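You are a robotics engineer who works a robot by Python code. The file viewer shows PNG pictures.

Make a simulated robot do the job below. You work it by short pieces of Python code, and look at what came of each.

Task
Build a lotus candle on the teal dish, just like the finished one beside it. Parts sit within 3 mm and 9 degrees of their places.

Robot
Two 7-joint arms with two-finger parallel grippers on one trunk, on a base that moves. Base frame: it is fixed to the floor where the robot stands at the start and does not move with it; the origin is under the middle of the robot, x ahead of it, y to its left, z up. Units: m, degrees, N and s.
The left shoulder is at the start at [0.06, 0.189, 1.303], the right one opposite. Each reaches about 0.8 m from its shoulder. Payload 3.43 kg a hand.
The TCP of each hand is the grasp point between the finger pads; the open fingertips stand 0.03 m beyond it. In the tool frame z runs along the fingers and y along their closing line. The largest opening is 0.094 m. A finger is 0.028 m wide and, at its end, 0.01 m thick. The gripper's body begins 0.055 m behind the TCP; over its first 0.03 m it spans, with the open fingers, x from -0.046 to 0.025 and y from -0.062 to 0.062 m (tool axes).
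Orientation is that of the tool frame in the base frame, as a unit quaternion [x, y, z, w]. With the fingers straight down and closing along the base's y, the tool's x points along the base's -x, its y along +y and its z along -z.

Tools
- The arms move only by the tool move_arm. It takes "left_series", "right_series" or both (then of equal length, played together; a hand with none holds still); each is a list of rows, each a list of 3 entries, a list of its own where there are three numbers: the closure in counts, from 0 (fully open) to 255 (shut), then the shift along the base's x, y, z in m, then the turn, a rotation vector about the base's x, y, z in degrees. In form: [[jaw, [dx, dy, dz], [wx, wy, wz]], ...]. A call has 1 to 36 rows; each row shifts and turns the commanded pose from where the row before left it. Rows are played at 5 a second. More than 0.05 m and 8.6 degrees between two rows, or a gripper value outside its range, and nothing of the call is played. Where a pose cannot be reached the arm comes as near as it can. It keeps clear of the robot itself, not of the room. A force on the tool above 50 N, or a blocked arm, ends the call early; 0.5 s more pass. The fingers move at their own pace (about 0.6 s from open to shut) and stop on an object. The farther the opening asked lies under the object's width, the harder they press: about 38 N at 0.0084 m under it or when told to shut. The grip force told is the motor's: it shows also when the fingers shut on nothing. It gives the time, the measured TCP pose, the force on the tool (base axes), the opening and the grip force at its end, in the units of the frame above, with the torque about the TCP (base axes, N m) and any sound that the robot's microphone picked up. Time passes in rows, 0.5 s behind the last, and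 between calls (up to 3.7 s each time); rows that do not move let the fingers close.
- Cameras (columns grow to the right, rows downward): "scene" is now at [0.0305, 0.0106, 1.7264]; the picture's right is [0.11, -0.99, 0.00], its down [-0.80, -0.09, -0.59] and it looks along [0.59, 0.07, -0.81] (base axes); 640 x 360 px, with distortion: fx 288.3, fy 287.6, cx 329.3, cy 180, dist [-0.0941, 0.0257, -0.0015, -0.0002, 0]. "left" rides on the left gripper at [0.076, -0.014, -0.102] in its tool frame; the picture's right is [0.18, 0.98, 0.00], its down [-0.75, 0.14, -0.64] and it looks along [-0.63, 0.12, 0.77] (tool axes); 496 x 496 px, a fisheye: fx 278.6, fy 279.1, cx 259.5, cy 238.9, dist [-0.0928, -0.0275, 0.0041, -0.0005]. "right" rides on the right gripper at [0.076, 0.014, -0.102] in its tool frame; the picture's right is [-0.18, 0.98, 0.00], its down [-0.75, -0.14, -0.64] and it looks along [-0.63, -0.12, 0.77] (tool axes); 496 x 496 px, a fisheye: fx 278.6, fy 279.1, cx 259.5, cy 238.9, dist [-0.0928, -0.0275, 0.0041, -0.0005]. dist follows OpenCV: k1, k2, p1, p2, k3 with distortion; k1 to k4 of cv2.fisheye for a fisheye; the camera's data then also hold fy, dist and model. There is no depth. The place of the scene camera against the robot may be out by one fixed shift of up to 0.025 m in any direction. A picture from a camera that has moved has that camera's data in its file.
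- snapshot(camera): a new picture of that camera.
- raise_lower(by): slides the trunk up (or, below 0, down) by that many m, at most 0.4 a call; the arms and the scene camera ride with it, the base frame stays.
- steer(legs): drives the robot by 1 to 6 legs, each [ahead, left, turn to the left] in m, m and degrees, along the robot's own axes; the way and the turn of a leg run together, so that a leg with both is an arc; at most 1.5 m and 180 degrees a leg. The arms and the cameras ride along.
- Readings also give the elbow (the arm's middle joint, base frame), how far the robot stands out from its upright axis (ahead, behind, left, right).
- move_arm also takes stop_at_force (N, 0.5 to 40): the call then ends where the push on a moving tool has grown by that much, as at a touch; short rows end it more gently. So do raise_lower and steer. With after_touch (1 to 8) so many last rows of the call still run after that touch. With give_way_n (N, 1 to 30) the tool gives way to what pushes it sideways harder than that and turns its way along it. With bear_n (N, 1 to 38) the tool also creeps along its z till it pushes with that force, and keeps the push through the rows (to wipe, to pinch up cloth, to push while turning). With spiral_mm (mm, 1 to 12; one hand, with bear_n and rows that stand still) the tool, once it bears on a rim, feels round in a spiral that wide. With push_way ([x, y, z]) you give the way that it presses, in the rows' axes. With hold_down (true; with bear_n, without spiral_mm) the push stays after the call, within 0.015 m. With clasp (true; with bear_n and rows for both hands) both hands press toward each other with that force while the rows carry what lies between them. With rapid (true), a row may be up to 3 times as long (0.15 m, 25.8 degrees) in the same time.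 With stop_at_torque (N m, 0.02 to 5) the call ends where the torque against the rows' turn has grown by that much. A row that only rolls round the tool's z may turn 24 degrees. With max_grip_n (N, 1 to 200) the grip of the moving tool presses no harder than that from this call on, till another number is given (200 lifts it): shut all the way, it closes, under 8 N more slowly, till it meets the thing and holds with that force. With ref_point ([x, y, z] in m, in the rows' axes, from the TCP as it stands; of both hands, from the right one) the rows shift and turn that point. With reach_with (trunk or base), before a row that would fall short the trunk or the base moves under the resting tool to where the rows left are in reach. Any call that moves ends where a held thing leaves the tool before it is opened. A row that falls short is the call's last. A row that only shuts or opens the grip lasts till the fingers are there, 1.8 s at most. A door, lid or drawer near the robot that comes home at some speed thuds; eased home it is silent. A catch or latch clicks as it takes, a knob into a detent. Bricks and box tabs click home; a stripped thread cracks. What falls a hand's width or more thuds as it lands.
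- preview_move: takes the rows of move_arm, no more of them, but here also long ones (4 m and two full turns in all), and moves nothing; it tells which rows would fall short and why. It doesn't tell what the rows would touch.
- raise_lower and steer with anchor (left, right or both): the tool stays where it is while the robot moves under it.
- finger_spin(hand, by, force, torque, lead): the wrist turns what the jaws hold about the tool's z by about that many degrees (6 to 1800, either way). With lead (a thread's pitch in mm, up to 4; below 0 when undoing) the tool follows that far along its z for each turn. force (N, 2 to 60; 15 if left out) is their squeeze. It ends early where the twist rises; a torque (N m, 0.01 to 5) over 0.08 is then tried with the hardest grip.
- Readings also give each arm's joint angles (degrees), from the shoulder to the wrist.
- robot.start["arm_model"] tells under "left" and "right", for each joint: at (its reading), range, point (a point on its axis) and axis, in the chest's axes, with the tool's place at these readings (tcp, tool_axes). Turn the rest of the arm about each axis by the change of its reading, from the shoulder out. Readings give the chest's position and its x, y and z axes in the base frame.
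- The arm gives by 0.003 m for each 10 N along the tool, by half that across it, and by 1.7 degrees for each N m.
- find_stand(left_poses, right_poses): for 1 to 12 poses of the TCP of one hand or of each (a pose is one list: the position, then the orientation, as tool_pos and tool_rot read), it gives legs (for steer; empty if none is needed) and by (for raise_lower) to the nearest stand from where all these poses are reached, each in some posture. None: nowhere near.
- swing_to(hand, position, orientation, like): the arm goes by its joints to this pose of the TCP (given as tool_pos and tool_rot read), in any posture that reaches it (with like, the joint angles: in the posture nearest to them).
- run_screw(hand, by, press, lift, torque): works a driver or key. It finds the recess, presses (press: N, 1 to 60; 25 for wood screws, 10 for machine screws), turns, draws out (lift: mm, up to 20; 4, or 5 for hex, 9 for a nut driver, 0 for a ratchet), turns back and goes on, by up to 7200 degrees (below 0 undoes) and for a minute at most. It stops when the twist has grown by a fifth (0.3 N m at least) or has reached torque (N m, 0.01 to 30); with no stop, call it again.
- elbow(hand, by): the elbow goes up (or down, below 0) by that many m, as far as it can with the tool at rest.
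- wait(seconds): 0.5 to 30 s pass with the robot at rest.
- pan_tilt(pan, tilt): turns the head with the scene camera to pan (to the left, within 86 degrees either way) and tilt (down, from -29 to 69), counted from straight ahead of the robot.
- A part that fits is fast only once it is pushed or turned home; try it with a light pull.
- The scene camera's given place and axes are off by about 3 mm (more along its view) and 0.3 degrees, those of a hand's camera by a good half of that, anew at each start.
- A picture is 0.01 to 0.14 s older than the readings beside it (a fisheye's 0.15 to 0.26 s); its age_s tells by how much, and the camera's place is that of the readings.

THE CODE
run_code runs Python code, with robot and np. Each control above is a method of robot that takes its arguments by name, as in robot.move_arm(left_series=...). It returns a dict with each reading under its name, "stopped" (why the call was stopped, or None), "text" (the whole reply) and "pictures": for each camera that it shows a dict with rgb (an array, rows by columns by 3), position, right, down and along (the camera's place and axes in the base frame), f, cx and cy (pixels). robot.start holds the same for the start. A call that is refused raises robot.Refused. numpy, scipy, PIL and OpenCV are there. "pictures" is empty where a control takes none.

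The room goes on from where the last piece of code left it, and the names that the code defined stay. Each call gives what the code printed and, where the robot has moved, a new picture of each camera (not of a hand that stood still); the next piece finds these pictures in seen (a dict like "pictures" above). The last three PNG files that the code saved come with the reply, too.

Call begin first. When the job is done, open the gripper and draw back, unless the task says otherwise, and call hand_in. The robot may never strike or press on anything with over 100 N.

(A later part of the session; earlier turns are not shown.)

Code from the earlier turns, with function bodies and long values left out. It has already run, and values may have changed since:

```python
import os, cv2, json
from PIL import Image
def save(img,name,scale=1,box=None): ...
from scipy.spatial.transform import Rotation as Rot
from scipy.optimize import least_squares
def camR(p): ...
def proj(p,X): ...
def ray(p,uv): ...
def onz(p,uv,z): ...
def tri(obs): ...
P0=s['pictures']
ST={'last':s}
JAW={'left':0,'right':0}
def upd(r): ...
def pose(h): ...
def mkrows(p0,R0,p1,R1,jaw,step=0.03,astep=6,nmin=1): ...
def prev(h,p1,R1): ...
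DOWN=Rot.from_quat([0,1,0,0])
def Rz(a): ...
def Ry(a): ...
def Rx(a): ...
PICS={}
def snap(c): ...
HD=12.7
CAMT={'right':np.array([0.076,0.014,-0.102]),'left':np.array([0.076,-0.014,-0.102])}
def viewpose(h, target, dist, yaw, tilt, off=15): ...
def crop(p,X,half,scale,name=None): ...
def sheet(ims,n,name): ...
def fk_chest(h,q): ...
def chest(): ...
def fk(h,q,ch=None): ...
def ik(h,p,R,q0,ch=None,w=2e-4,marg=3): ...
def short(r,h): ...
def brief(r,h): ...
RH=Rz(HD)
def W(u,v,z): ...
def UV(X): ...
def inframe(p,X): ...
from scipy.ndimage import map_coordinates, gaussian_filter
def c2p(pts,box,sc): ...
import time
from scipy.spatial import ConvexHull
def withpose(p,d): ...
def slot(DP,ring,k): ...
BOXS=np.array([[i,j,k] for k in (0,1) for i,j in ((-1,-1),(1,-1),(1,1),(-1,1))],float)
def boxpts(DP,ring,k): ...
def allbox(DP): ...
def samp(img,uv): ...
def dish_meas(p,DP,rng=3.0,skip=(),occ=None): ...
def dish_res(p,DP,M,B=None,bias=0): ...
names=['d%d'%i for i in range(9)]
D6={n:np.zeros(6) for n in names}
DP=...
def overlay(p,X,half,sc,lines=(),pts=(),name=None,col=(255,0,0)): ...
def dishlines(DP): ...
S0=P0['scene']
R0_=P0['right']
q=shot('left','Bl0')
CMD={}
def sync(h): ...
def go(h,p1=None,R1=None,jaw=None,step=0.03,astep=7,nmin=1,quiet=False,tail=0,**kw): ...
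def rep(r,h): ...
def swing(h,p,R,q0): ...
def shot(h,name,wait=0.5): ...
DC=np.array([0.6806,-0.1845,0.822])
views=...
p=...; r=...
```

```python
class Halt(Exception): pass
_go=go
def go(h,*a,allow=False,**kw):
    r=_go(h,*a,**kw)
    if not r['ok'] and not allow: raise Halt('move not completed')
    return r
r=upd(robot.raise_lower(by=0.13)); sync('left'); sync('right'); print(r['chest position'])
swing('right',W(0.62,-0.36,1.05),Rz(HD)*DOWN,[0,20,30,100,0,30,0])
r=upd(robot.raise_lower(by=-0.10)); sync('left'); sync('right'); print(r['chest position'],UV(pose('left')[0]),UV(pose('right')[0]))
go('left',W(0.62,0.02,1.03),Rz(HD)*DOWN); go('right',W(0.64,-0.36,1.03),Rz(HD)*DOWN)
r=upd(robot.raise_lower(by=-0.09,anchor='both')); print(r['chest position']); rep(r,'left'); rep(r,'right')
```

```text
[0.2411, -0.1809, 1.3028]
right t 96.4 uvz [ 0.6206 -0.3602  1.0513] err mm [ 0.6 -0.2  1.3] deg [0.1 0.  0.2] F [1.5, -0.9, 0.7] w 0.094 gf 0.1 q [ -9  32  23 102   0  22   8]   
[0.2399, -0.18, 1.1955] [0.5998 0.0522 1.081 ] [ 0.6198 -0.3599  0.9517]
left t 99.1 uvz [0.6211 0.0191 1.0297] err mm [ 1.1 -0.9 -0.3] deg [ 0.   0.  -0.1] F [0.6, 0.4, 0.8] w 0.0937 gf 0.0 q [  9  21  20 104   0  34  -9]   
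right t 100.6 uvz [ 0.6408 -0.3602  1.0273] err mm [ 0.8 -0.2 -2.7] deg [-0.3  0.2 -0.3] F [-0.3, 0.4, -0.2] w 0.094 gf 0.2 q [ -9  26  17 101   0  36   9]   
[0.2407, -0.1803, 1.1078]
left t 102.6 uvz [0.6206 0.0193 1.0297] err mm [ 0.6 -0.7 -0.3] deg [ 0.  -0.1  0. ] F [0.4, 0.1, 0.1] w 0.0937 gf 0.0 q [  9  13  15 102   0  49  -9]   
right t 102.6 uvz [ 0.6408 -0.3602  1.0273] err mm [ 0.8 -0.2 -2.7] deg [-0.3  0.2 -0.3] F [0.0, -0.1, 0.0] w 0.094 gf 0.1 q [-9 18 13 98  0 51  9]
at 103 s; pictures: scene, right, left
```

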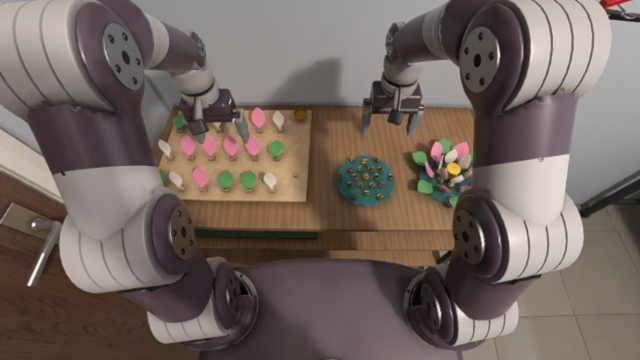

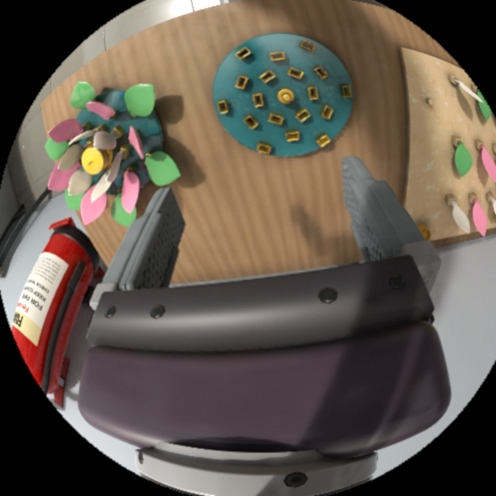

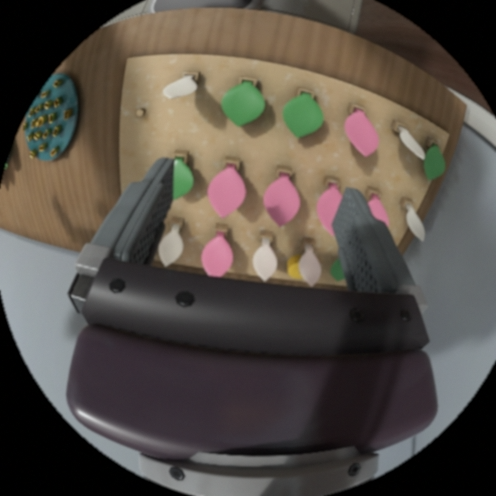

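```python
views=[(-50,0,16,0.195),(-110,0,16,0.195),(-150,0,22,0.24),(-70,0,10,0.26),(0,0,24,0.2)]
for i,(yaw,tilt,off,dist) in enumerate(views):
    p,R=viewpose('right',DC,dist,HD+yaw,tilt,off)
    r=go('right',p,R,nmin=3)
    shot('right','e%d'%(i+7))
go('right',W(0.6,-0.35,1.04),Rz(HD)*DOWN)
go('right',W(0.52,-0.66,1.05),Rz(HD)*DOWN)
go('left',W(0.62,-0.3,1.0),Rz(HD)*DOWN)
views=[(0,0,16,0.195),(50,0,16,0.19),(110,0,16,0.19),(90,0,8,0.24),(-10,15,22,0.2),(-60,0,16,0.19),(-120,0,16,0.19),(-170,0,22,0.22),(-70,0,10,0.26),(-30,20,22,0.21)]
for i,(yaw,tilt,off,dist) in enumerate(views):
    p,R=viewpose('left',DC,dist,HD+yaw,tilt,off)
    r=go('left',p,R,nmin=3)
    shot('left','f%d'%i)
go('left',W(0.62,-0.25,1.0),Rz(HD)*DOWN)
```

```text
right t 104.7 uvz [ 0.6339 -0.3505  0.906 ] err mm [-0.5 -1.  -1.2] deg [-0.2  0.2 -0.1] F [0.7, 0.6, -0.1] w 0.094 gf 0.1 q [-10  28  22  99   0  31  60]   
right t 107.4 uvz [ 0.6106 -0.3492  0.9064] err mm [-1.1 -0.1 -0.8] deg [-0.2  0.2 -0.3] F [-0.9, -0.1, 0.1] w 0.094 gf 0.2 q [-11  24  24 103   0  29 121]   
right t 109.5 uvz [ 0.6374 -0.3258  0.9404] err mm [ 1.  -1.2 -1.6] deg [ 0.2  0.2 -0.5] F [-0.5, 0.2, 0.8] w 0.094 gf 0.1 q [-14  25  20  98   0  38 164]   
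right t 112.8 uvz [ 0.6291 -0.3615  0.9747] err mm [ 0.7 -0.8 -1.2] deg [-0.2  0.3  0.1] F [-0.2, 0.1, 0.0] w 0.094 gf 0.1 q [ -9  19  19 101   0  41  79]   
right t 115.8 uvz [ 0.6185 -0.3294  0.9009] err mm [ 0.2 -0.4 -1.3] deg [-0.3  0.2  0.2] F [0.0, 0.4, -0.1] w 0.094 gf 0.1 q [-14  26  25 100   0  30  14]   
right t 117.7 uvz [ 0.6011 -0.3496  1.0385] err mm [ 1.1  0.4 -1.5] deg [-0.   0.1  0. ] F [1.0, -0.7, 0.3] w 0.094 gf 0.0 q [-11   9  16 105   0  50  11]   
right t 120.9 uvz [ 0.5213 -0.6621  1.0487] err mm [ 1.3 -2.1 -1.3] deg [-0.1  0.2  0. ] F [0.2, 0.5, 0.0] w 0.094 gf 0.0 q [ 42  10  16 102   0  52 -42]   
left t 124.2 uvz [ 0.6219 -0.3028  1.0011] err mm [ 1.9 -2.8  1.1] deg [ 0.1 -0.1 -0.1] F [0.6, -0.2, -0.5] w 0.0937 gf 0.0 q [-35  30  13  84   0  53  36]   
left t 125.5 uvz [ 0.645  -0.3278  0.9064] err mm [-0.7 -2.5 -0.8] deg [0.2 0.  0. ] F [0.1, 0.3, -0.6] w 0.0937 gf 0.0 q [-36  44  15  75   0  46  36]   
left t 128.0 uvz [ 0.6348 -0.3103  0.9027] err mm [-0.3 -1.7  0.3] deg [0.4 0.1 0.1] F [-0.2, 0.1, 0.2] w 0.0937 gf 0.1 q [-35  41  17  79   0  43  86]   
left t 130.7 uvz [ 0.6117 -0.3105  0.9027] err mm [ 0.7 -1.6  0.3] deg [0.  0.3 0.2] F [-0.4, 0.3, -0.1] w 0.0937 gf 0.1 q [-37  37  20  84   0  40 147]   
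left t 132.2 uvz [ 0.6148 -0.2865  0.9585] err mm [-0.6  0.5  0.9] deg [ 0.1  0.1 -0.2] F [-0.6, 0.2, -1.2] w 0.0937 gf 0.0 q [-34  30  18  87   0  46 124]   
left t 136.1 uvz [ 0.6047 -0.3268  0.9018] err mm [ 1.2 -1.3 -0.7] deg [0.3 0.1 0.1] F [0.2, 0.0, -0.4] w 0.0937 gf 0.1 q [-43  30  24  93 -23  22  53]   
left t 138.5 uvz [ 0.6411 -0.3483  0.9019] err mm [ 1.9 -0.4 -0.5] deg [ 0.1 -0.2 -0.3] F [-0.2, 0.3, 0.7] w 0.0937 gf 0.0 q [-38  48  11  75   0  46 -22]   
left t 141.2 uvz [ 0.6149 -0.3548  0.9022] err mm [-0.7 -2.3 -0.2] deg [-0.  -0.2  0.1] F [0.2, -0.2, -0.6] w 0.0937 gf 0.0 q [-41  44  13  78   0  44 -79]   
left t 143.6 uvz [ 0.6282 -0.3287  0.9227] err mm [-1.2 -1.  -0.8] deg [-0.3  0.2 -0.1] F [0.6, 1.8, -0.6] w 0.0937 gf 0.1 q [ -37   41   13   80    0   46 -133]   
left t 147.6 uvz [ 0.6381 -0.3568  0.9718] err mm [0. 0. 0.] deg [0. 0. 0.] F [0.6, 0.0, -0.5] w 0.0937 gf 0.1 q [-39  42   9  73   0  56 -34]  left hand out of reach, approached as far as the arm can: row 15 (row 15: joint 6 at its end (1 is at the shoulder); short by 0.003 m and 3.0 degrees) 
Traceback (most recent call last):
  File "code21", line 12, in <module>
    r=go('left',p,R,nmin=3)
  File "code20", line 5, in go
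    if not r['ok'] and not allow: raise Halt('move not completed')
                                  ^^^^^^^^^^^^^^^^^^^^^^^^^^^^^^^^
Halt: move not completed
at 148 s; pictures: scene, right, left
```

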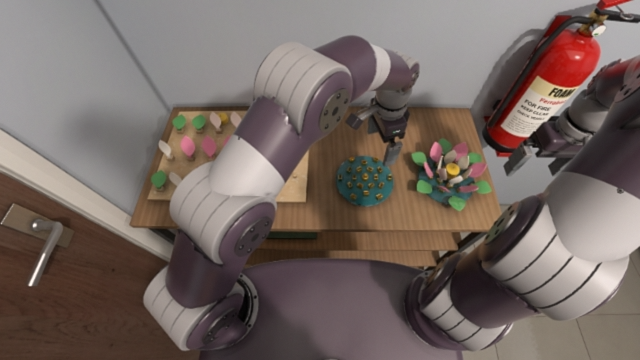

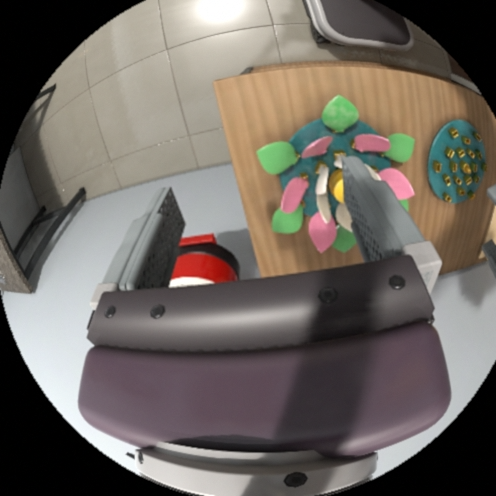

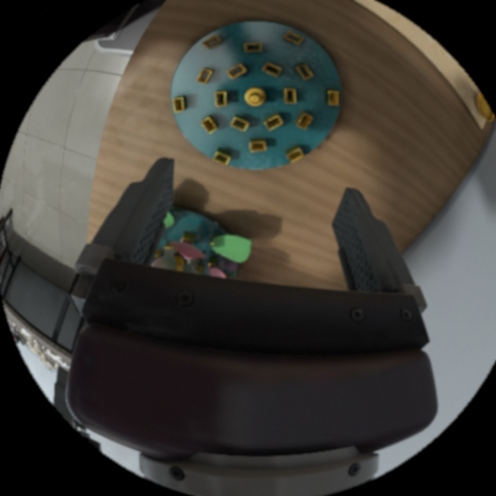

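```python
shot('left','f8')
# dish params: cx,cy,phi,r1,r2,r3,a,b,ztop,zbot,Rdish,zedge
DP=np.r_[DP[:6],0.0066,0.004,0.827,0.8135,0.086,0.812]
def rimpts(DP):
    out=np.zeros((18,4,3))
    for r in range(3):
        for k in range(6):
            c,er,et,_=slot(DP,r,k); out[r*6+k]=c+np.outer(BOXS[:4,0],et)*DP[6]+np.outer(BOXS[:4,1],er)*DP[7]
    return out
def ridge_meas(p,DP,rng=2.0,skip=(),occ=None,minc=8):
    rgb=p['rgb'].astype(float); F=gaussian_filter(0.6*rgb[...,0]+0.4*rgb[...,1],0.5); Rr=rgb[...,0]; Bb=rgb[...,2]; Gg=rgb[...,1]
    B=rimpts(DP); out=[]; d=0.25; k=7
    ts=np.arange(-rng-k*d,rng+k*d+.01,d)
    for i in range(18):
        if i in skip: continue
        uv=proj(p,B[i])
        if uv.min()<6 or uv.max()>489: continue
        for a in range(4):
            b=(a+1)%4; e=uv[b]-uv[a]; Ln=np.linalg.norm(e); n=np.array([e[1],-e[0]])/Ln
            if n@(uv[a]-uv.mean(0))<0: n=-n
            if Ln<7: continue
            if abs(n@(uv[a]-uv[(a+2)%4]))<6: continue
            for f in ([0.3,0.7] if a%2==0 else [0.5]):
                m=uv[a]+f*e
                if occ is not None and occ[int(round(m[1])),int(round(m[0]))]: continue
                pr=np.mean([samp(F,m+o*e/Ln+np.outer(ts,n)) for o in (-1.5,0,1.5)],0)
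                g=2*pr[k:-k]-pr[:-2*k]-pr[2*k:]; tt=ts[k:-k]; j=np.argmax(g)
                if j==0 or j==len(g)-1 or g[j]<2*minc: continue
                t=tt[j]+d*0.5*(g[j-1]-g[j+1])/(g[j-1]-2*g[j]+g[j+1]-1e-9)
                mm=(m+n*t)[None]
                R1,G1,B1=samp(Rr,mm)[0],samp(Gg,mm)[0],samp(Bb,mm)[0]
                if G1-B1<0.22*G1 or R1<0.85*G1 or R1>1.45*G1: continue
                out.append((i,a,b,f,*mm[0],*n))
    return np.array(out).reshape(-1,8)
def circ(DP,a): return np.stack([DP[0]+DP[10]*np.cos(a),DP[1]+DP[10]*np.sin(a),np.full_like(a,DP[11])],1)
def outline_meas(p,DP,rng=3,occ=None):
    rgb=p['rgb'].astype(float); F=gaussian_filter(rgb[...,0]-0.5*rgb[...,1]-0.5*rgb[...,2],0.6)
    a=np.radians(np.arange(0,360,4.0)); X=circ(DP,a); uv=proj(p,X); t=proj(p,circ(DP,a+0.01))-uv; n=np.stack([t[:,1],-t[:,0]],1); n/=np.linalg.norm(n,axis=1)[:,None]
    if (n*(uv-uv.mean(0))).sum()<0: n=-n
    ts=np.arange(-rng-1,rng+1.01,.25); out=[]
    for i in range(len(a)):
        er=np.array([np.cos(a[i]),np.sin(a[i]),0]); v=p['position']-X[i]
        if er@v/v[2]>0.05: continue
        if uv[i].min()<6 or uv[i].max()>489: continue
        if occ is not None and occ[int(round(uv[i,1])),int(round(uv[i,0]))]: continue
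        pr=samp(F,uv[i]+np.outer(ts,n[i])); g=pr[4:]-pr[:-4]; tt=ts[2:-2]; j=np.argmax(g)
        if j==0 or j==len(g)-1: continue
        lo=max(0,j-5);hi=min(len(g),j+6); w=np.maximum(g[lo:hi]-0.6*g[j],0); t_=(w*tt[lo:hi]).sum()/(w.sum()+1e-9)
        m=uv[i]+n[i]*t_
        fi=samp(F,(m-3*n[i])[None])[0]; fo=samp(F,(m+3*n[i])[None])[0]
        if fi>-15 or fo<15: continue
        out.append((a[i],*m,*n[i]))
    return np.array(out).reshape(-1,5)
def outline_res(p,DP,M): return ((proj(p,circ(DP,M[:,0]))-M[:,1:3])*M[:,3:5]).sum(1)
MOUNT={'left':np.zeros(6),'right':np.zeros(6)}; INTR={'left':np.zeros(4),'right':np.zeros(4)}
def cal(p,d=None,mount=None,intr=None):
    h=p['hand']; m=MOUNT[h] if mount is None else mount; it=INTR[h] if intr is None else intr
    R=camR(p); q=dict(p); pos=p['position']+R@m[:3]; R=R@Rot.from_rotvec(m[3:]).as_matrix()
    if d is not None: pos=pos+d[:3]; R=Rot.from_rotvec(d[3:]).as_matrix()@R
    q['position']=pos; q['right'],q['down'],q['along']=R.T
    q['f']=p['f']*(1+it[0]); q['fy']=p['fy']*(1+it[0]); q['cx']=p['cx']+it[1]; q['cy']=p['cy']+it[2]; q['dist']=p['dist']+np.array([it[3],0,0,0])
    return q
names=['d%d'%i for i in range(9)]+['e%d'%i for i in range(12)]+['f%d'%i for i in range(9)]
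# coarse init by grid search on gold mask
def coarse(p,DP):
    rgb=p['rgb'].astype(float); F=gaussian_filter(((rgb[...,1]-rgb[...,2])/(rgb[...,1]+rgb[...,2]+20)>0.25)*1.0,2)
    C=rimpts(DP).mean(1)-[0,0,0.004]; uv=proj(p,C); best=None
    for dx in np.arange(-8,8.1,.5):
        for dy in np.arange(-8,8.1,.5):
            sc=samp(F,uv+[dx,dy]).sum()
            if best is None or sc>best[0]: best=(sc,dx,dy)
    c=C.mean(0); dist=np.linalg.norm(c-p['position']); u=proj(p,c)[0]
    return np.r_[-(ray(p,u+best[1:])[0]-ray(p,u)[0])*dist,0,0,0]
D6={n:coarse(cal(PICS[n]),DP) for n in names}
from scipy.sparse import lil_matrix
def BA(names,free_intr=False,rngs=(3,2,1.5)):
    global DP
    for rng in rngs:
        MS={n:ridge_meas(cal(PICS[n],D6[n]),DP,rng) for n in names}; MO={n:outline_meas(cal(PICS[n],D6[n]),DP,rng+2) for n in names}
        def f(x):
            dp=x[:12]; B=rimpts(dp); rs=[]
            mo={'left':x[12:18],'right':x[18:24]}; it={'left':x[24:28],'right':x[28:32]}
            for j,n in enumerate(names):
                d=x[32+6*j:38+6*j]; h=PICS[n]['hand']; p=cal(PICS[n],d,mo[h],it[h])
                rs+= [dish_res(p,dp,MS[n],B)/0.4, outline_res(p,dp,MO[n])/0.4, d/np.array([.0008]*3+[.002]*3)]
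            rs+=[x[12:24]/np.tile([.002]*3+[.004]*3,2), x[24:32]/np.tile([.01,2,2,.02] if free_intr else [1e-5,1e-3,1e-3,1e-5],2),[(x[9]-0.8135)*1000]]
            return np.concatenate(rs)
        x0=np.r_[DP,MOUNT['left'],MOUNT['right'],INTR['left'],INTR['right'],np.concatenate([D6[n] for n in names])]
        nr=len(f(x0)); Sp=lil_matrix((nr,len(x0)),dtype=int); i0=0
        for j,n in enumerate(names):
            m=len(MS[n])+len(MO[n])+6; Sp[i0:i0+m,:32]=1; Sp[i0:i0+m,32+6*j:38+6*j]=1; i0+=m
        Sp[i0:,:32]=1
        from scipy.optimize._numdiff import approx_derivative, group_columns
        gr=group_columns(Sp)
        jac=lambda x: approx_derivative(f,x,method='2-point',abs_step=1e-7,sparsity=(Sp,gr)).toarray()
        o=least_squares(f,x0,jac=jac,loss='soft_l1',x_scale='jac',max_nfev=25)
        x=o.x; DP=x[:12]; MOUNT['left']=x[12:18];MOUNT['right']=x[18:24];INTR['left']=x[24:28];INTR['right']=x[28:32]
        for j,n in enumerate(names): D6[n]=x[32+6*j:38+6*j]
        print(DP*[1000,1000,1,*[1000]*9],np.median(np.abs(o.fun))*0.4,o.cost)
    print([(len(MS[n]),len(MO[n])) for n in names])
    for h in MOUNT: print(h,MOUNT[h][:3]*1000,np.degrees(MOUNT[h][3:]),INTR[h])
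    for n in names: print(n,np.round(D6[n][:3]*1000,1),np.round(np.degrees(D6[n][3:]),2),end=' | ')
t=time.time(); BA(names); print(time.time()-t)
```

```text
[ 679.0093 -184.3442   42.6262   31.1664   51.2838   71.4578    6.7494    4.1304  826.0416  813.5      83.9167  810.0185] 0.17266102873693523 802.1188474121225
[ 679.0514 -184.3684   42.5552   31.206    51.3547   71.5011    6.7932    4.1663  825.7218  813.5      83.9192  809.8383] 0.15524325627143568 854.0047756253119
[ 679.0519 -184.3738   42.5602   31.2088   51.3591   71.5046    6.7933    4.1663  825.7131  813.5      83.9152  809.8576] 0.15447526616645568 830.2785555147129
[(106, 64), (106, 73), (104, 74), (97, 55), (86, 46), (89, 45), (92, 52), (97, 54), (100, 56), (107, 70), (108, 72), (107, 71), (106, 67), (108, 70), (100, 57), (102, 58), (105, 57), (98, 41), (96, 31), (103, 57), (105, 65), (105, 67), (103, 69), (99, 65), (96, 65), (87, 37), (99, 48), (95, 36), (72, 27), (100, 58)]
left [ 0.2608 -0.2286 -0.8939] [-0.2899  0.1806  0.1151] [ 0.  0. -0.  0.]
right [ 1.3514 -0.3098  0.5837] [-0.0238 -0.1299  0.0074] [ 0.  0. -0.  0.]
d0 [ 0.3  0.5 -0.9] [-0.01 -0.1  -0.06] | d1 [-0.7 -0.4 -0.1] [ 0.01 -0.02  0.07] | d2 [1.  2.  0.5] [ 0.04  0.03 -0.05] | d3 [1.7 0.  1.1] [-0.08  0.05  0.  ] | d4 [0.1 0.2 0.2] [-0.12  0.25  0.01] | d5 [ 0.   0.8 -0.3] [-0.04  0.35 -0.02] | d6 [-0.2  0.3  0.5] [-0.03  0.16 -0.01] | d7 [ 0.3  1.2 -0.1] [0.01 0.31 0.02] | d8 [-1.   0.6 -0. ] [-0.04  0.18  0.05] | e0 [-0.3  2.3  0.2] [ 0.04 -0.14 -0.01] | e1 [0.7 0.4 0. ] [ 0.09 -0.05  0.04] | e2 [-0.1  0.3  0.2] [0.02 0.04 0.06] | e3 [ 0.8  0.3 -1.2] [ 0.05  0.13 -0.05] | e4 [0.6 0.2 0.4] [ 0.06 -0.09 -0.08] | e5 [ 1.  -0.2  0.1] [-0.11  0.14 -0.06] | e6 [-1.9  0.2  0.4] [ 0.04  0.21 -0.05] | e7 [-0.8 -0.4 -1.2] [-0.09 -0.08  0.01] |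 e8 [1.  0.4 0.4] [-0.09 -0.16  0.04] | e9 [ 0.   0.1 -0.5] [-0.    0.04  0.02] | e10 [-0.1  0.1  0. ] [-0.07 -0.15  0.02] | e11 [ 0.6  0.5 -0.8] [-0.03 -0.11  0.09] | f0 [-0.6 -1.4 -0.5] [-0.04 -0.01  0.03] | f1 [-0.4 -1.  -0.6] [-0.07 -0.    0.05] | f2 [-0.4 -0.8  0.8] [-0.01  0.04 -0.  ] | f3 [-0.7 -1.5  0.1] [ 0.01 -0.    0.01] | f4 [ 0.2 -1.  -0.4] [-0.16  0.13 -0.01] | f5 [-0.1 -0.7  0.5] [-0.06 -0.07  0.  ] | f6 [-0.1 -1.4 -0.5] [-0.08 -0.09 -0.02] | f7 [-0.5 -2.7  0.4] [-0.   -0.07 -0.07] | f8 [-0.1 -0.4  0.4] [-0.05 -0.15 -0.01] | 14.495032548904419
at 148 s; pictures: scene
```

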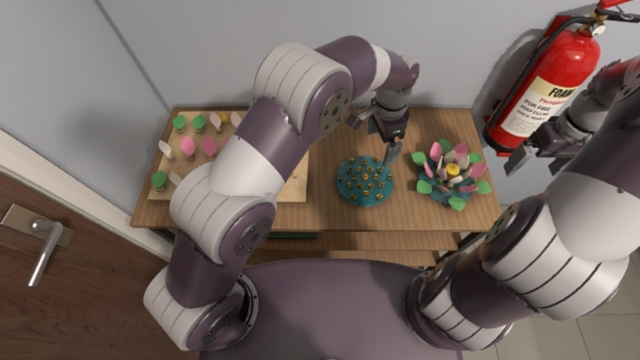

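```python
def handeye(ns,src):
    T=[]
    for n in ns:
        p=PICS[n]; c=cal(p,D6[n])
        if src=='cmd': tp,tR=p['cp'],p['cR']
        elif src=='tcp': tp,tR=p['tp'],p['tR']
        elif src=='fk': tp,tR,_=fk(p['hand'],p['q'],p['ch'])
        elif src=='cam': tp,tR=p['position'],Rot.from_matrix(camR(p))
        T.append((tp,tR,c['position'],Rot.from_matrix(camR(c))))
    A=np.vstack([np.c_[t[1].as_matrix(),np.eye(3)] for t in T]); b=np.concatenate([t[2]-t[0] for t in T])
    x0=np.r_[np.mean([t[1].inv().apply(t[2]-t[0]) for t in T],0),0,0,0]
    lam=np.diag([0.01,0.01,0.01,0.01,0.01,.7]); x=x0+np.linalg.solve(A.T@A+lam**2,A.T@(b-A@x0))
    res=(b-A@x).reshape(-1,3)*1000
    Rm=Rot.concatenate([t[1].inv()*t[3] for t in T]).mean()
    rr=np.array([(t[3]*(t[1]*Rm).inv()).as_rotvec(degrees=True) for t in T])
    print(src,'cam in tool',x[:3]*1000,'world off',x[3:]*1000,'res std',res.std(0),'rot std',rr.std(0))
    return x,Rm,res
HE={}
for h,ns in [('right',['e%d'%i for i in range(12)]),('left',['f%d'%i for i in range(8)])]:
    for src in ['cmd','tcp','cam','fk']:
        HE[h,src]=handeye(ns,src)
    print(np.round(HE[h,'cmd'][2],1))
```

```text
cmd cam in tool [  76.2784   16.176  -103.3764] world off [ 0.7629 -0.9269 -0.7719] res std [0.6537 0.4598 1.048 ] rot std [0.1491 0.1131 0.1092]
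tcp cam in tool [  76.1334   15.5813 -101.0715] world off [ 0.8779 -0.5859  1.5411] res std [0.8686 0.6461 0.5533] rot std [0.0849 0.1018 0.0682]
cam cam in tool [ 1.258   0.081  -0.0373] world off [ 0.1954  0.3846 -0.8501] res std [0.7498 0.6481 0.5917] rot std [0.0553 0.1204 0.0494]
fk cam in tool [  76.1446   15.4464 -101.9427] world off [ 2.4023  0.5184 -0.6841] res std [0.3929 0.2456 0.4426] rot std [0.0713 0.075  0.0555]
[[-0.4 -0.5  0.9]
 [ 0.3  0.3  1. ]
 [-0.5 -0.4  1. ]
 [ 0.5  0.3 -0.2]
 [-0.4  1.1  1.5]
 [-0.4 -0.3  0.3]
 [-1.  -0.5  0.9]
 [ 0.5 -0.3 -1.1]
 [-0.1 -0.1 -1.4]
 [ 1.3 -0.2 -1. ]
 [-0.6  0.3 -0.8]
 [ 0.8  0.2 -1.5]]
cmd cam in tool [  77.3131  -14.2928 -101.246 ] world off [ 1.2809 -1.5817  0.0834] res std [0.3218 0.517  0.5489] rot std [0.1016 0.1279 0.1018]
tcp cam in tool [  77.4729  -14.0587 -102.1498] world off [ 0.8878 -0.0628 -0.4344] res std [0.8222 0.6437 0.3111] rot std [0.0528 0.0774 0.0671]
cam cam in tool [ 0.5628 -0.1909 -0.6021] world off [-0.3174 -1.3782  0.1619] res std [0.2324 0.4625 0.5205] rot std [0.0532 0.0661 0.0355]
fk cam in tool [  77.1101  -14.0141 -100.4273] world off [ 2.3652  0.9472 -0.207 ] res std [0.2203 0.2483 0.2501] rot std [0.0633 0.0811 0.0378]
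[[-0.  -0.4  0.1]
 [ 0.5 -0.1 -0.1]
 [ 0.2 -0.2  0.5]
 [-0.6 -0.2  0.9]
 [ 0.1  0.2  0.2]
 [ 0.1  1.  -0.7]
 [-0.4 -0.8 -0. ]
 [ 0.   0.5 -0.9]]
at 148 s; pictures: none, as the robot has not moved
```

```python
def fkpose(h):
    p,R,_=fk(h,ST['last'][h+'_joint angles']); return p+HE[h,'fk'][0][3:],R
def fcal(p):
    h=p['hand']; x,Rm,_=HE[h,'fk']; tp,tR,_=fk(h,p['q'],p['ch']); q=dict(p)
    q['fp']=tp+x[3:]; q['fR']=tR
    q['position']=q['fp']+tR.apply(x[:3]); q['right'],q['down'],q['along']=(tR*Rm).as_matrix().T
    return q
C={}
_shot=shot
def shot(h,name,wait=0.5):
    C[name]=fcal(_shot(h,name,wait)); return C[name]
for n in PICS:
    if 'q' in PICS[n]: C[n]=fcal(PICS[n])
r=upd(robot.raise_lower(by=0.06)); sync('left'); sync('right'); print(r['chest position'])
go('left',W(0.62,-0.1,1.0),Rz(HD)*DOWN)
for i,(u,v,z,tilt) in enumerate([(0.61,-0.04,0.95,0),(0.61,0.08,0.95,0),(0.61,0.2,0.95,0),(0.72,0.2,0.95,0),(0.72,0.08,0.95,0),(0.72,-0.04,0.95,0),(0.80,-0.04,0.95,5),(0.80,0.08,0.95,5),(0.79,0.19,0.95,10)]):
    go('left',W(u,v,z),Rz(HD)*Ry(-tilt)*DOWN); shot('left','g%d'%i)
sheet([Image.fromarray(C['g%d'%i]['rgb'][:300]) for i in (0,1,2,5,4,3,6,7,8)],3,'a.png')
go('left',W(0.62,0.15,1.02),Rz(HD)*DOWN)
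for tg,yaw,tilt,off,dist in [(W(0.73,-0.07,0.845),HD+80,45,24,0.21),(W(0.62,-0.07,0.845),HD+80,45,24,0.21)]:
    p,R=viewpose('right',tg,dist,yaw,tilt,off)
    print(UV(p), 'tips',UV(p+R.apply([0,0,0.03])),'cam',UV(p+R.apply(CAMT['right'])))
    print(ik('right',p,R,[0,40,20,90,50,30,-100]))
```

```text
[0.2409, -0.183, 1.1677]
left t 152.1 uvz [ 0.6209 -0.099   0.9992] err mm [ 0.9  1.  -0.8] deg [ 0.   0.  -0.2] F [0.9, -0.5, -0.8] w 0.0937 gf 0.1 q [ -9  21  22 103   0  34   9]   
left t 153.2 uvz [ 0.6087 -0.0402  0.9489] err mm [-1.3 -0.2 -1.1] deg [-0.1  0.1 -0.3] F [-0.3, 1.0, 0.5] w 0.0937 gf 0.1 q [  0  24  27 104   0  25   0]   
left t 155.1 uvz [0.6076 0.0809 0.9481] err mm [-2.4  0.9 -1.9] deg [-0.1 -0.  -0.2] F [0.2, 0.2, 0.2] w 0.0937 gf 0.0 q [ 19  27  26 100   0  28 -19]   
left t 157.5 uvz [0.6093 0.2005 0.9486] err mm [-0.7  0.5 -1.4] deg [ 0.   0.  -0.2] F [0.3, -0.1, -0.8] w 0.0937 gf 0.1 q [ 34  36  21  88   0  35 -34]   
left t 159.4 uvz [0.7192 0.1982 0.9492] err mm [-0.8 -1.8 -0.8] deg [-0.   0.1 -0.2] F [-0.7, -0.2, -0.9] w 0.0937 gf 0.0 q [ 27  55  10  63   0  52 -27]   
left t 161.4 uvz [0.719  0.0796 0.9495] err mm [-1.  -0.4 -0.5] deg [0.3 0.  0. ] F [0.1, -0.7, -0.4] w 0.0937 gf 0.1 q [ 15  45  16  75   0  43 -14]   
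left t 163.9 uvz [ 0.7214 -0.0411  0.9492] err mm [ 1.4 -1.1 -0.8] deg [0.2 0.  0. ] F [-1.6, 0.3, -1.4] w 0.0937 gf 0.1 q [ 0 42 18 79  0 41  0]   
left t 165.5 uvz [ 0.7993 -0.041   0.9487] err mm [-0.7 -1.  -1.3] deg [-0.   0.5 -0.1] F [-0.6, 0.6, -1.1] w 0.0937 gf 0.0 q [ 0 56 11 60  0 48  0]   
left t 167.3 uvz [0.8002 0.08   0.9503] err mm [0.2 0.  0.3] deg [-0.   0.4 -0.1] F [0.3, 0.2, 0.9] w 0.0937 gf 0.1 q [ 13  59   9  55   1  52 -14]   
left t 169.1 uvz [0.7896 0.1929 0.9493] err mm [-0.4  2.9 -0.7] deg [-0.3 -0.1 -0. ] F [-0.3, 0.3, 0.2] w 0.0937 gf 0.1 q [ 25  62   8  51   6  50 -29]   
left t 171.4 uvz [0.6203 0.1501 1.0199] err mm [ 0.3  0.1 -0.1] deg [ 0.2 -0.1  0. ] F [0.0, -0.4, 0.1] w 0.0937 gf 0.0 q [ 28  24  22  92   0  42 -28]   
[ 0.7166 -0.1384  0.9017] tips [ 0.7203 -0.1175  0.8805] cam [ 0.6809 -0.2599  0.9201]
(array([ -17.5685,   54.0275,   27.0349,   67.2881,   81.406 ,   39.3801, -132.6709]), np.float64(5.713437846827513e-06), np.float64(0.004529145493817389))
[ 0.6066 -0.1384  0.9017] tips [ 0.6103 -0.1175  0.8805] cam [ 0.5709 -0.2599  0.9201]
(array([ -22.8414,   30.0059,   54.7394,   76.9047,  103.1442,   37.654 , -154.2043]), np.float64(1.305805445520878e-05), np.float64(0.009067439462417769))
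at 171 s; pictures: scene, right, left, a.png
```

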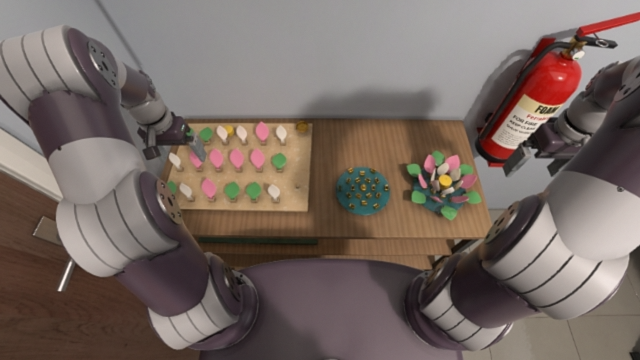

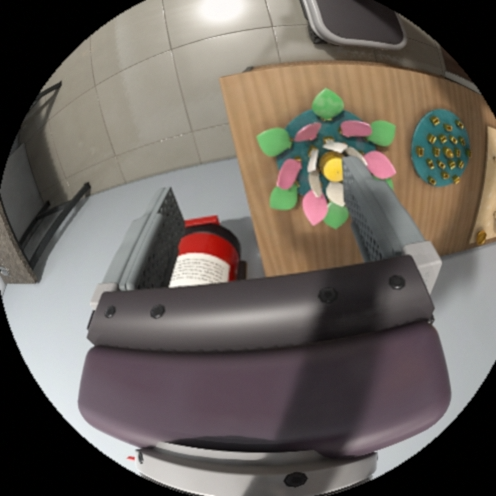

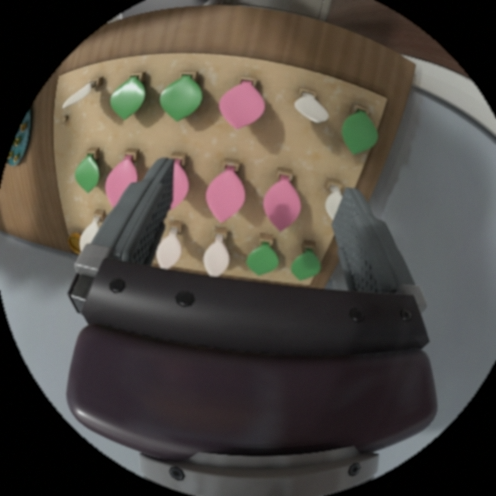

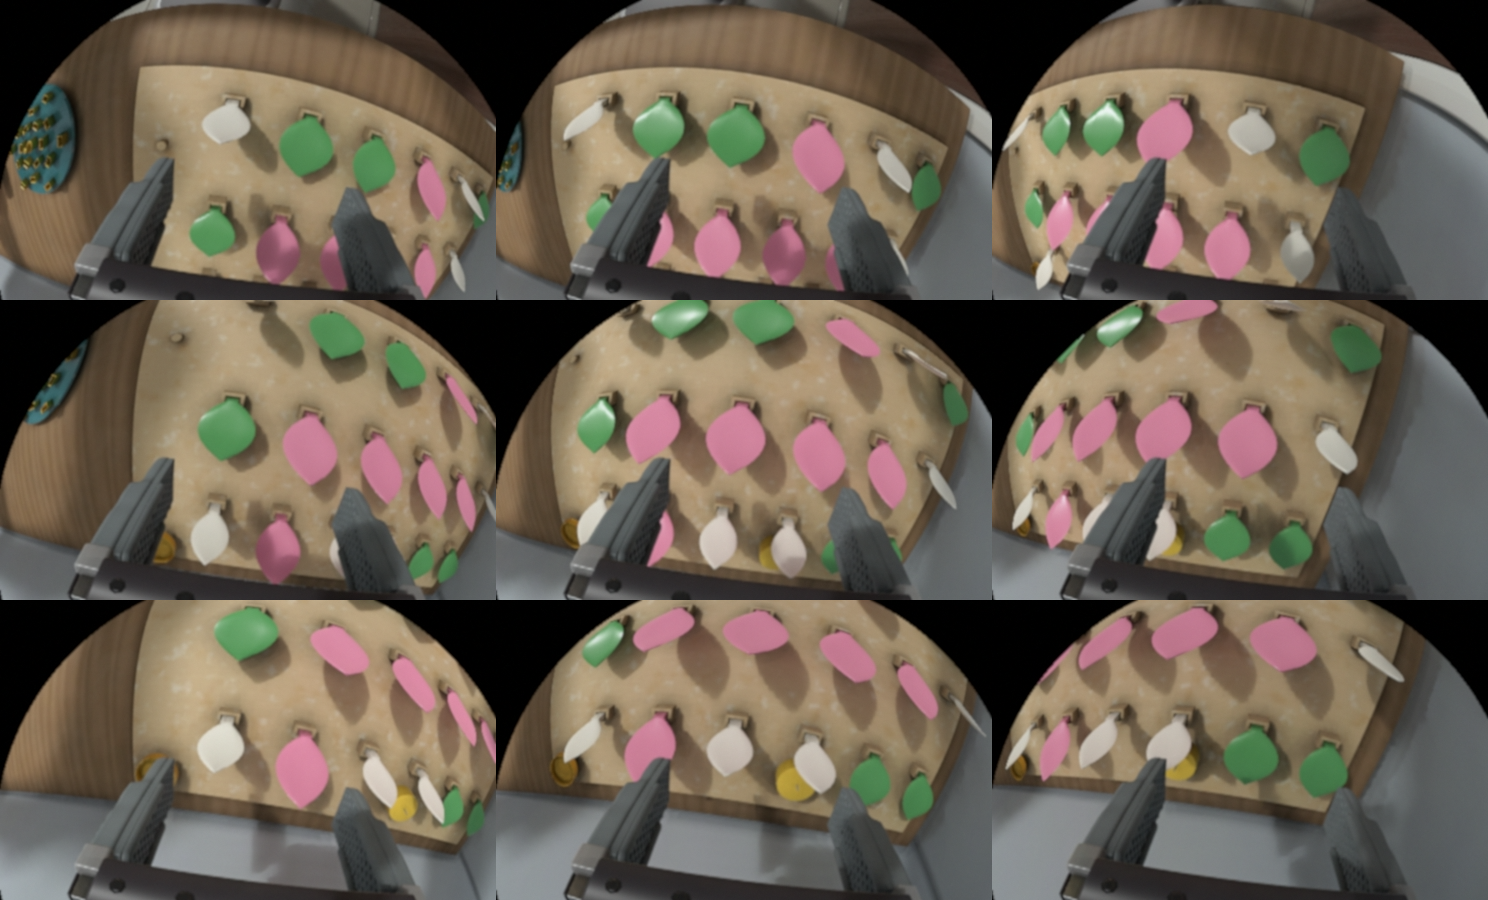

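```python
go('right',W(0.66,-0.33,1.04),Rz(HD+60)*Ry(-10)*DOWN)
for i,(tg,yaw,tilt,off,dist) in enumerate([(W(0.715,-0.07,0.845),HD+85,45,24,0.215),(W(0.61,-0.07,0.845),HD+85,45,24,0.215),(W(0.81,-0.07,0.845),HD+80,42,24,0.215)]):
    p,R=viewpose('right',tg,dist,yaw,tilt,off)
    if i==0: go('right',p+W(0,-0.02,0.06),R)
    go('right',p,R); shot('right','h%d'%i)
def vview(p,X,half,n=600,up=(0,0,1),ret=False):
    # upright pinhole view from the same centre; 'half' metres at the target
    X=np.asarray(X,float); f=X-p['position']; d=np.linalg.norm(f); f=f/d
    rgt=np.cross(f,up); rgt/=np.linalg.norm(rgt); dn=np.cross(f,rgt)
    g=(np.arange(n)+0.5)/n*2-1; a,b=np.meshgrid(g*half,g*half)
    uv=proj(p,(X+a[...,None]*rgt+b[...,None]*dn).reshape(-1,3)).reshape(n,n,2).astype(np.float32)
    im=cv2.remap(p['rgb'],uv[...,0],uv[...,1],cv2.INTER_CUBIC)
    def to(P):
        P=np.atleast_2d(P)-p['position']; k=d/(P@f)
        return np.stack([(P@rgt*k/half+1)*n/2-0.5,(P@dn*k/half+1)*n/2-0.5],1)
    def back(xy):
        xy=(np.atleast_2d(xy)+0.5)/n*2-1
        return proj(p,X+np.outer(xy[:,0]*half,rgt)+np.outer(xy[:,1]*half,dn))
    return (im,to,back) if ret else Image.fromarray(im)
vview(C['h0'],W(0.72,-0.07,0.85),0.06,1100).save('a.png')
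vview(C['h1'],W(0.61,-0.07,0.85),0.06,1100).save('b.png')
vview(C['h2'],W(0.83,-0.07,0.85),0.08,1100).save('c.png')
```

```text
right t 175.2 uvz [ 0.6599 -0.3289  1.0416] err mm [-0.1  1.1  1.6] deg [ 0.1 -0.3 -0.4] F [-0.9, 0.5, -0.3] w 0.094 gf 0.0 q [ -8  19  22  96  13  37 -62]   
right t 177.3 uvz [ 0.7074 -0.1646  0.9665] err mm [ 0.6 -0.8  3. ] deg [ 0.2  0.2 -0. ] F [-0.4, -0.3, 0.4] w 0.094 gf 0.0 q [ -14   39   36   68   70   46 -127]   
right t 178.4 uvz [ 0.7075 -0.1446  0.9047] err mm [ 0.7 -0.7  1.2] deg [ 0.2  0.2 -0.2] F [-0.2, -0.2, -0.6] w 0.094 gf 0.1 q [ -16   48   37   60   75   43 -131]   
right t 180.2 uvz [ 0.6014 -0.1442  0.9048] err mm [-0.4 -0.4  1.3] deg [ 0.2  0.2 -0.2] F [-1.0, -0.6, 0.3] w 0.094 gf 0.0 q [ -21   29   58   75   96   40 -153]   
right t 182.6 uvz [ 0.7963 -0.14    0.9085] err mm [ 0.3 -0.2  1.2] deg [ 0.2  0.3 -0.1] F [0.3, 0.4, 0.4] w 0.094 gf 0.1 q [ -15   68   18   44   58   46 -106]
at 183 s; pictures: scene, right, a.png, b.png, c.png
```

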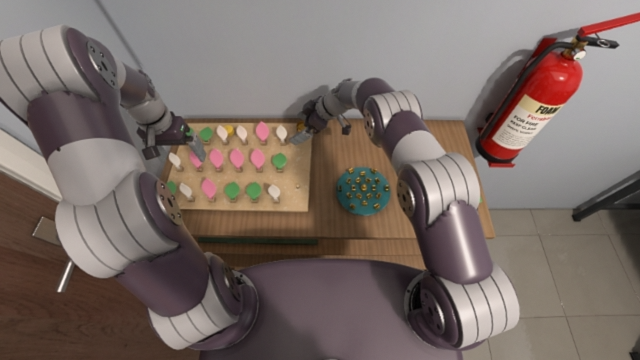

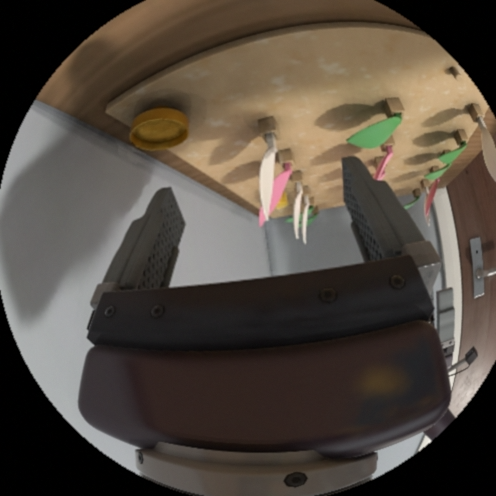

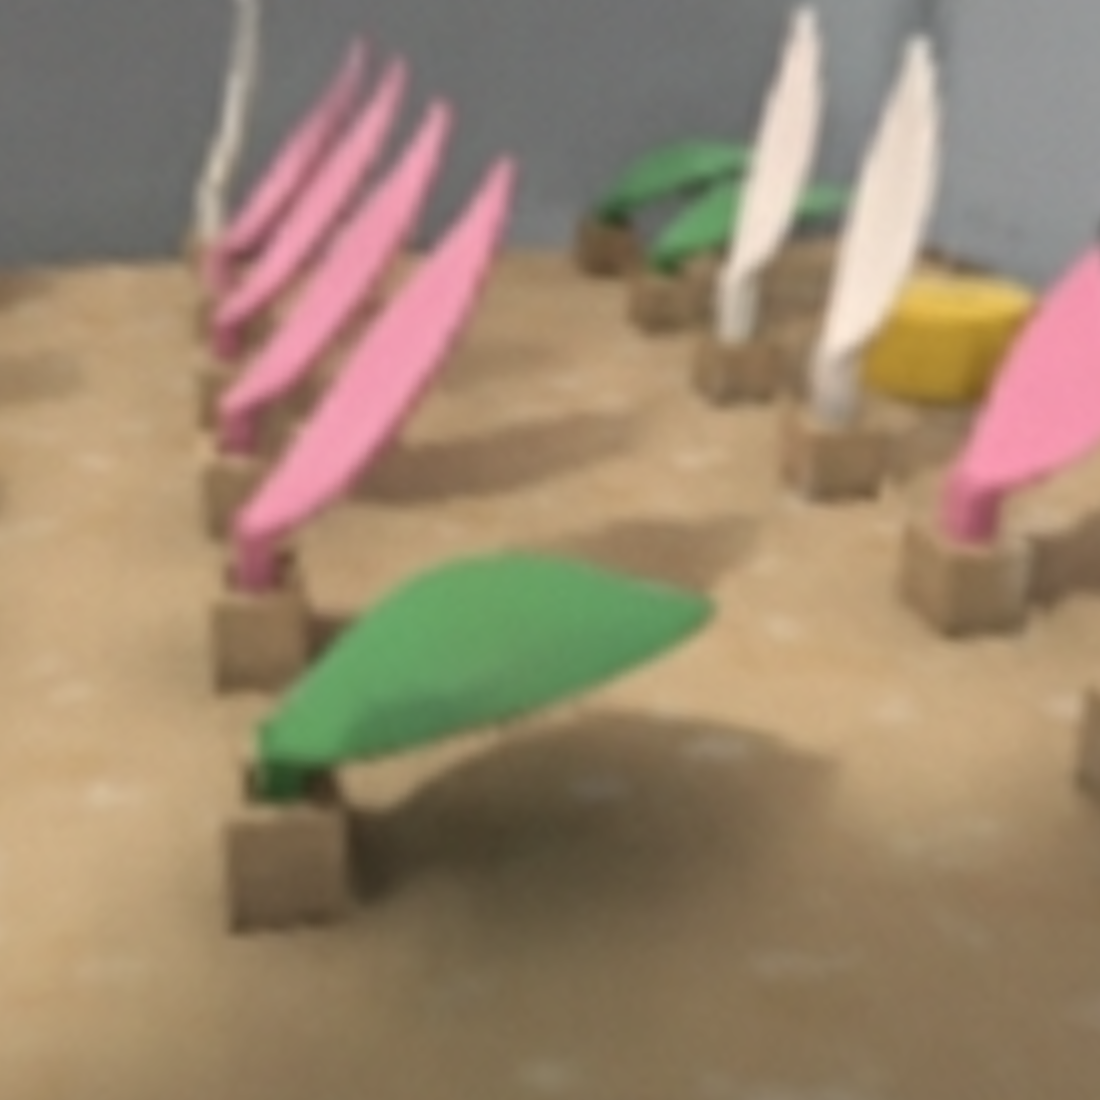

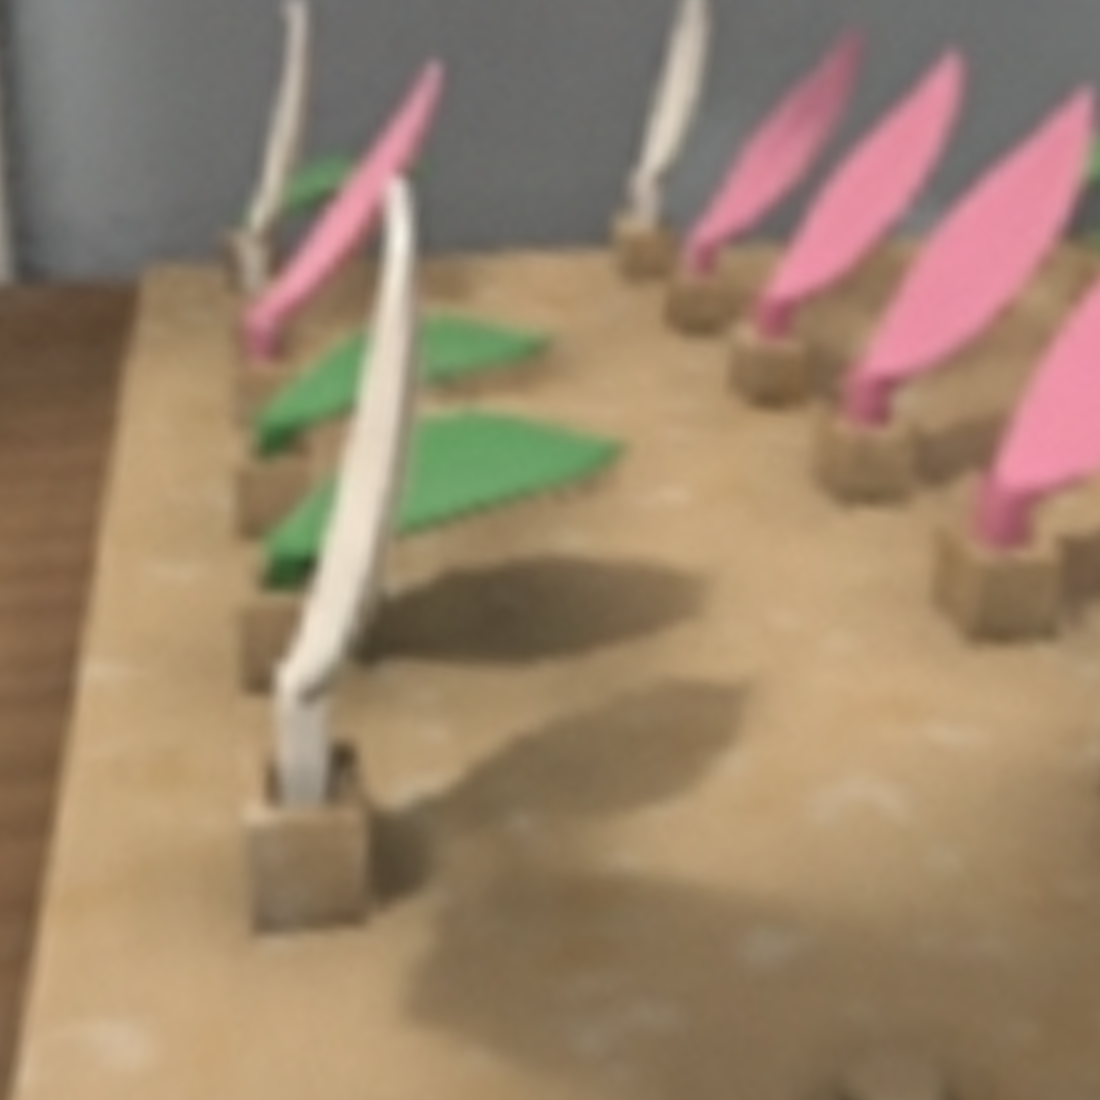

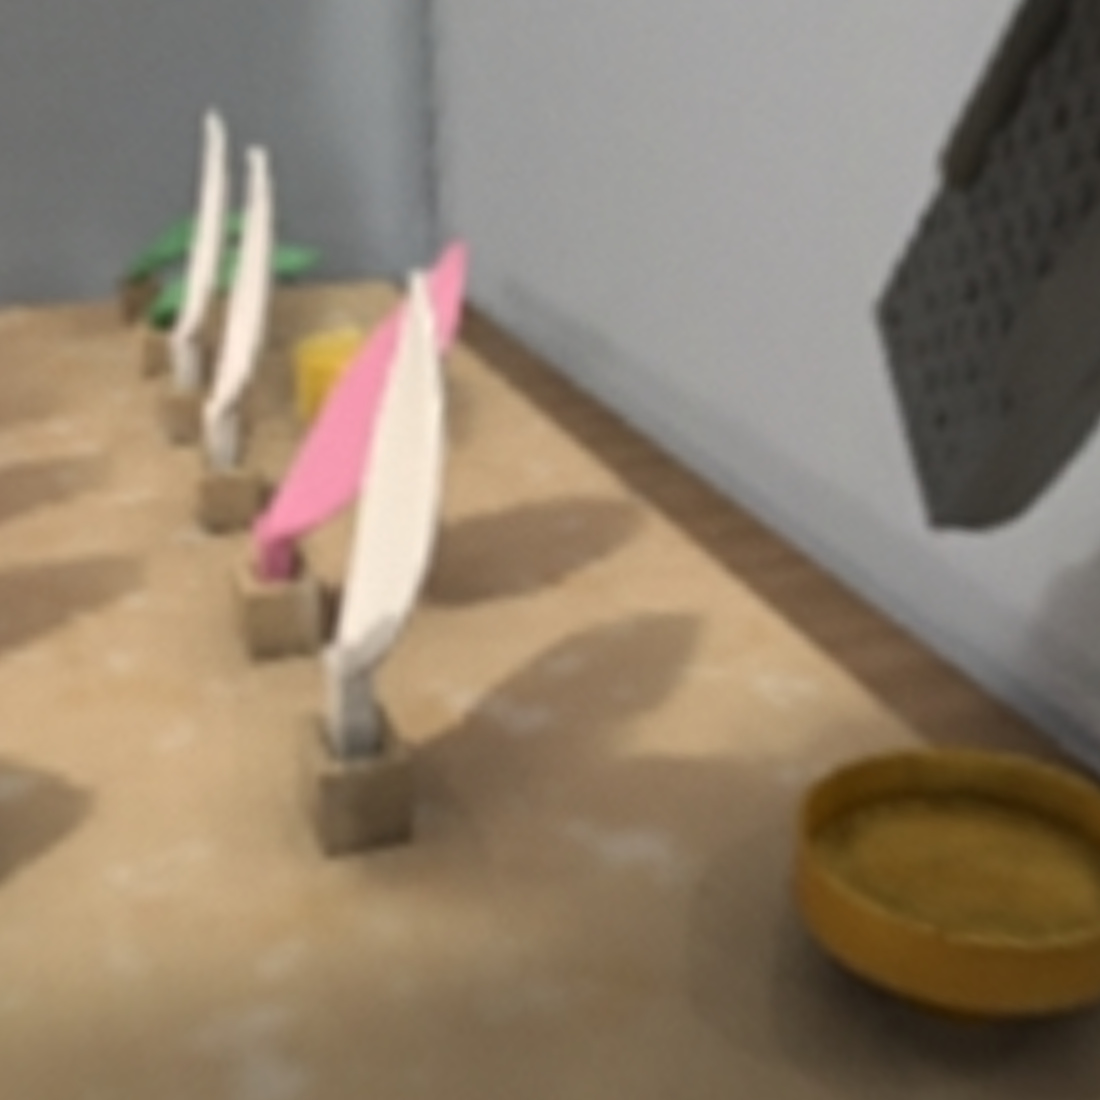

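```python
p0,R0=CMD['right']
go('right',p0+W(-0.06,-0.06,0.08)); go('right',W(0.64,-0.33,1.04),Rz(HD+30)*DOWN); go('right',W(0.55,-0.55,1.06),Rz(HD)*DOWN)
def onv(p,uv,v):
    r=UV(ray(p,uv)); o=UV(p['position']); t=(v-o[1])/r[:,1]; return o+r*t[:,None]
_,to0,bk0=vview(C['h0'],W(0.72,-0.07,0.85),0.06,1100,ret=True)
_,to1,bk1=vview(C['h1'],W(0.61,-0.07,0.85),0.06,1100,ret=True)
print('green tip',[ (UV(x),e) for x,e in [tri([(C['h0'],bk0([713,606])[0]),(C['g5'],(223,161))])]])
print('pink tip',[ (UV(x),e) for x,e in [tri([(C['h0'],bk0([509,155])[0]),(C['g5'],(312,185))])]])
print('white tip',[ (UV(x),e) for x,e in [tri([(C['h1'],bk1([397,178])[0]),(C['g0'],(221,143))])]])
print('green socket',onv(C['h0'],bk0([[226,815],[347,812],[232,932],[348,925]]),-0.079))
print('green root',onv(C['h0'],bk0([[262,760],[300,762]]),-0.0755))
print('pink root',onv(C['h0'],bk0([[240,540],[275,545]]),-0.0135))
print('white root',onv(C['h1'],bk1([[280,695],[325,695]]),-0.0755))
print('white socket',onv(C['h1'],bk1([[247,815],[367,810],[252,932],[365,922]]),-0.079))
def topview(p,X,half,n=900,ret=False):
    g=(np.arange(n)+0.5)/n*2-1; a,b=np.meshgrid(g*half,g*half)
    P=np.asarray(X)+RH.apply(np.stack([-b.ravel(),-a.ravel(),0*a.ravel()],1))
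    uv=proj(p,P).reshape(n,n,2).astype(np.float32)
    return Image.fromarray(cv2.remap(p['rgb'],uv[...,0],uv[...,1],cv2.INTER_CUBIC))
topview(C['g5'],W(0.72,-0.04,0.826),0.07,1000).save('a.png')
```

```text
right t 184.3 uvz [ 0.7352 -0.2004  0.9885] err mm [-0.7 -0.7  1.2] deg [ 0.2  0.1 -0.3] F [0.2, -0.4, 0.8] w 0.094 gf 0.0 q [ -10   37   33   68   63   45 -118]   
right t 187.2 uvz [ 0.6396 -0.3297  1.0416] err mm [-0.4  0.3  1.6] deg [ 0.  -0.1 -0.2] F [0.3, -0.2, 0.5] w 0.094 gf 0.1 q [-13  21  19  97   0  43 -17]   
right t 189.5 uvz [ 0.5509 -0.5498  1.0623] err mm [0.9 0.2 2.3] deg [ 0.  -0.2 -0.2] F [0.1, 1.0, 1.1] w 0.094 gf 0.0 q [ 24   6  22 112   0  40 -24]   
green tip [(array([ 0.7413, -0.0657,  0.8407]), [array([-1.4,  1. ]), array([ 0.4, -1.6])])]
pink tip [(array([ 0.7292, -0.    ,  0.8826]), [array([-0.8,  0.5]), array([ 0.3, -1.2])])]
white tip [(array([ 0.595 , -0.0654,  0.8901]), [array([-0.2,  0.1]), array([ 0.1, -0.3])])]
green socket [[ 0.6834 -0.079   0.826 ]
 [ 0.6961 -0.079   0.825 ]
 [ 0.6832 -0.079   0.8119]
 [ 0.6957 -0.079   0.8113]]
green root [[ 0.6876 -0.0755  0.8303]
 [ 0.6916 -0.0755  0.8297]]
pink root [[ 0.6886 -0.0135  0.8337]
 [ 0.6933 -0.0135  0.8326]]
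white root [[ 0.58   -0.0755  0.8374]
 [ 0.5847 -0.0755  0.837 ]]
white socket [[ 0.5758 -0.079   0.8253]
 [ 0.5885 -0.079   0.8248]
 [ 0.5756 -0.079   0.8112]
 [ 0.5879 -0.079   0.8111]]
at 189 s; pictures: scene, right, a.png
```

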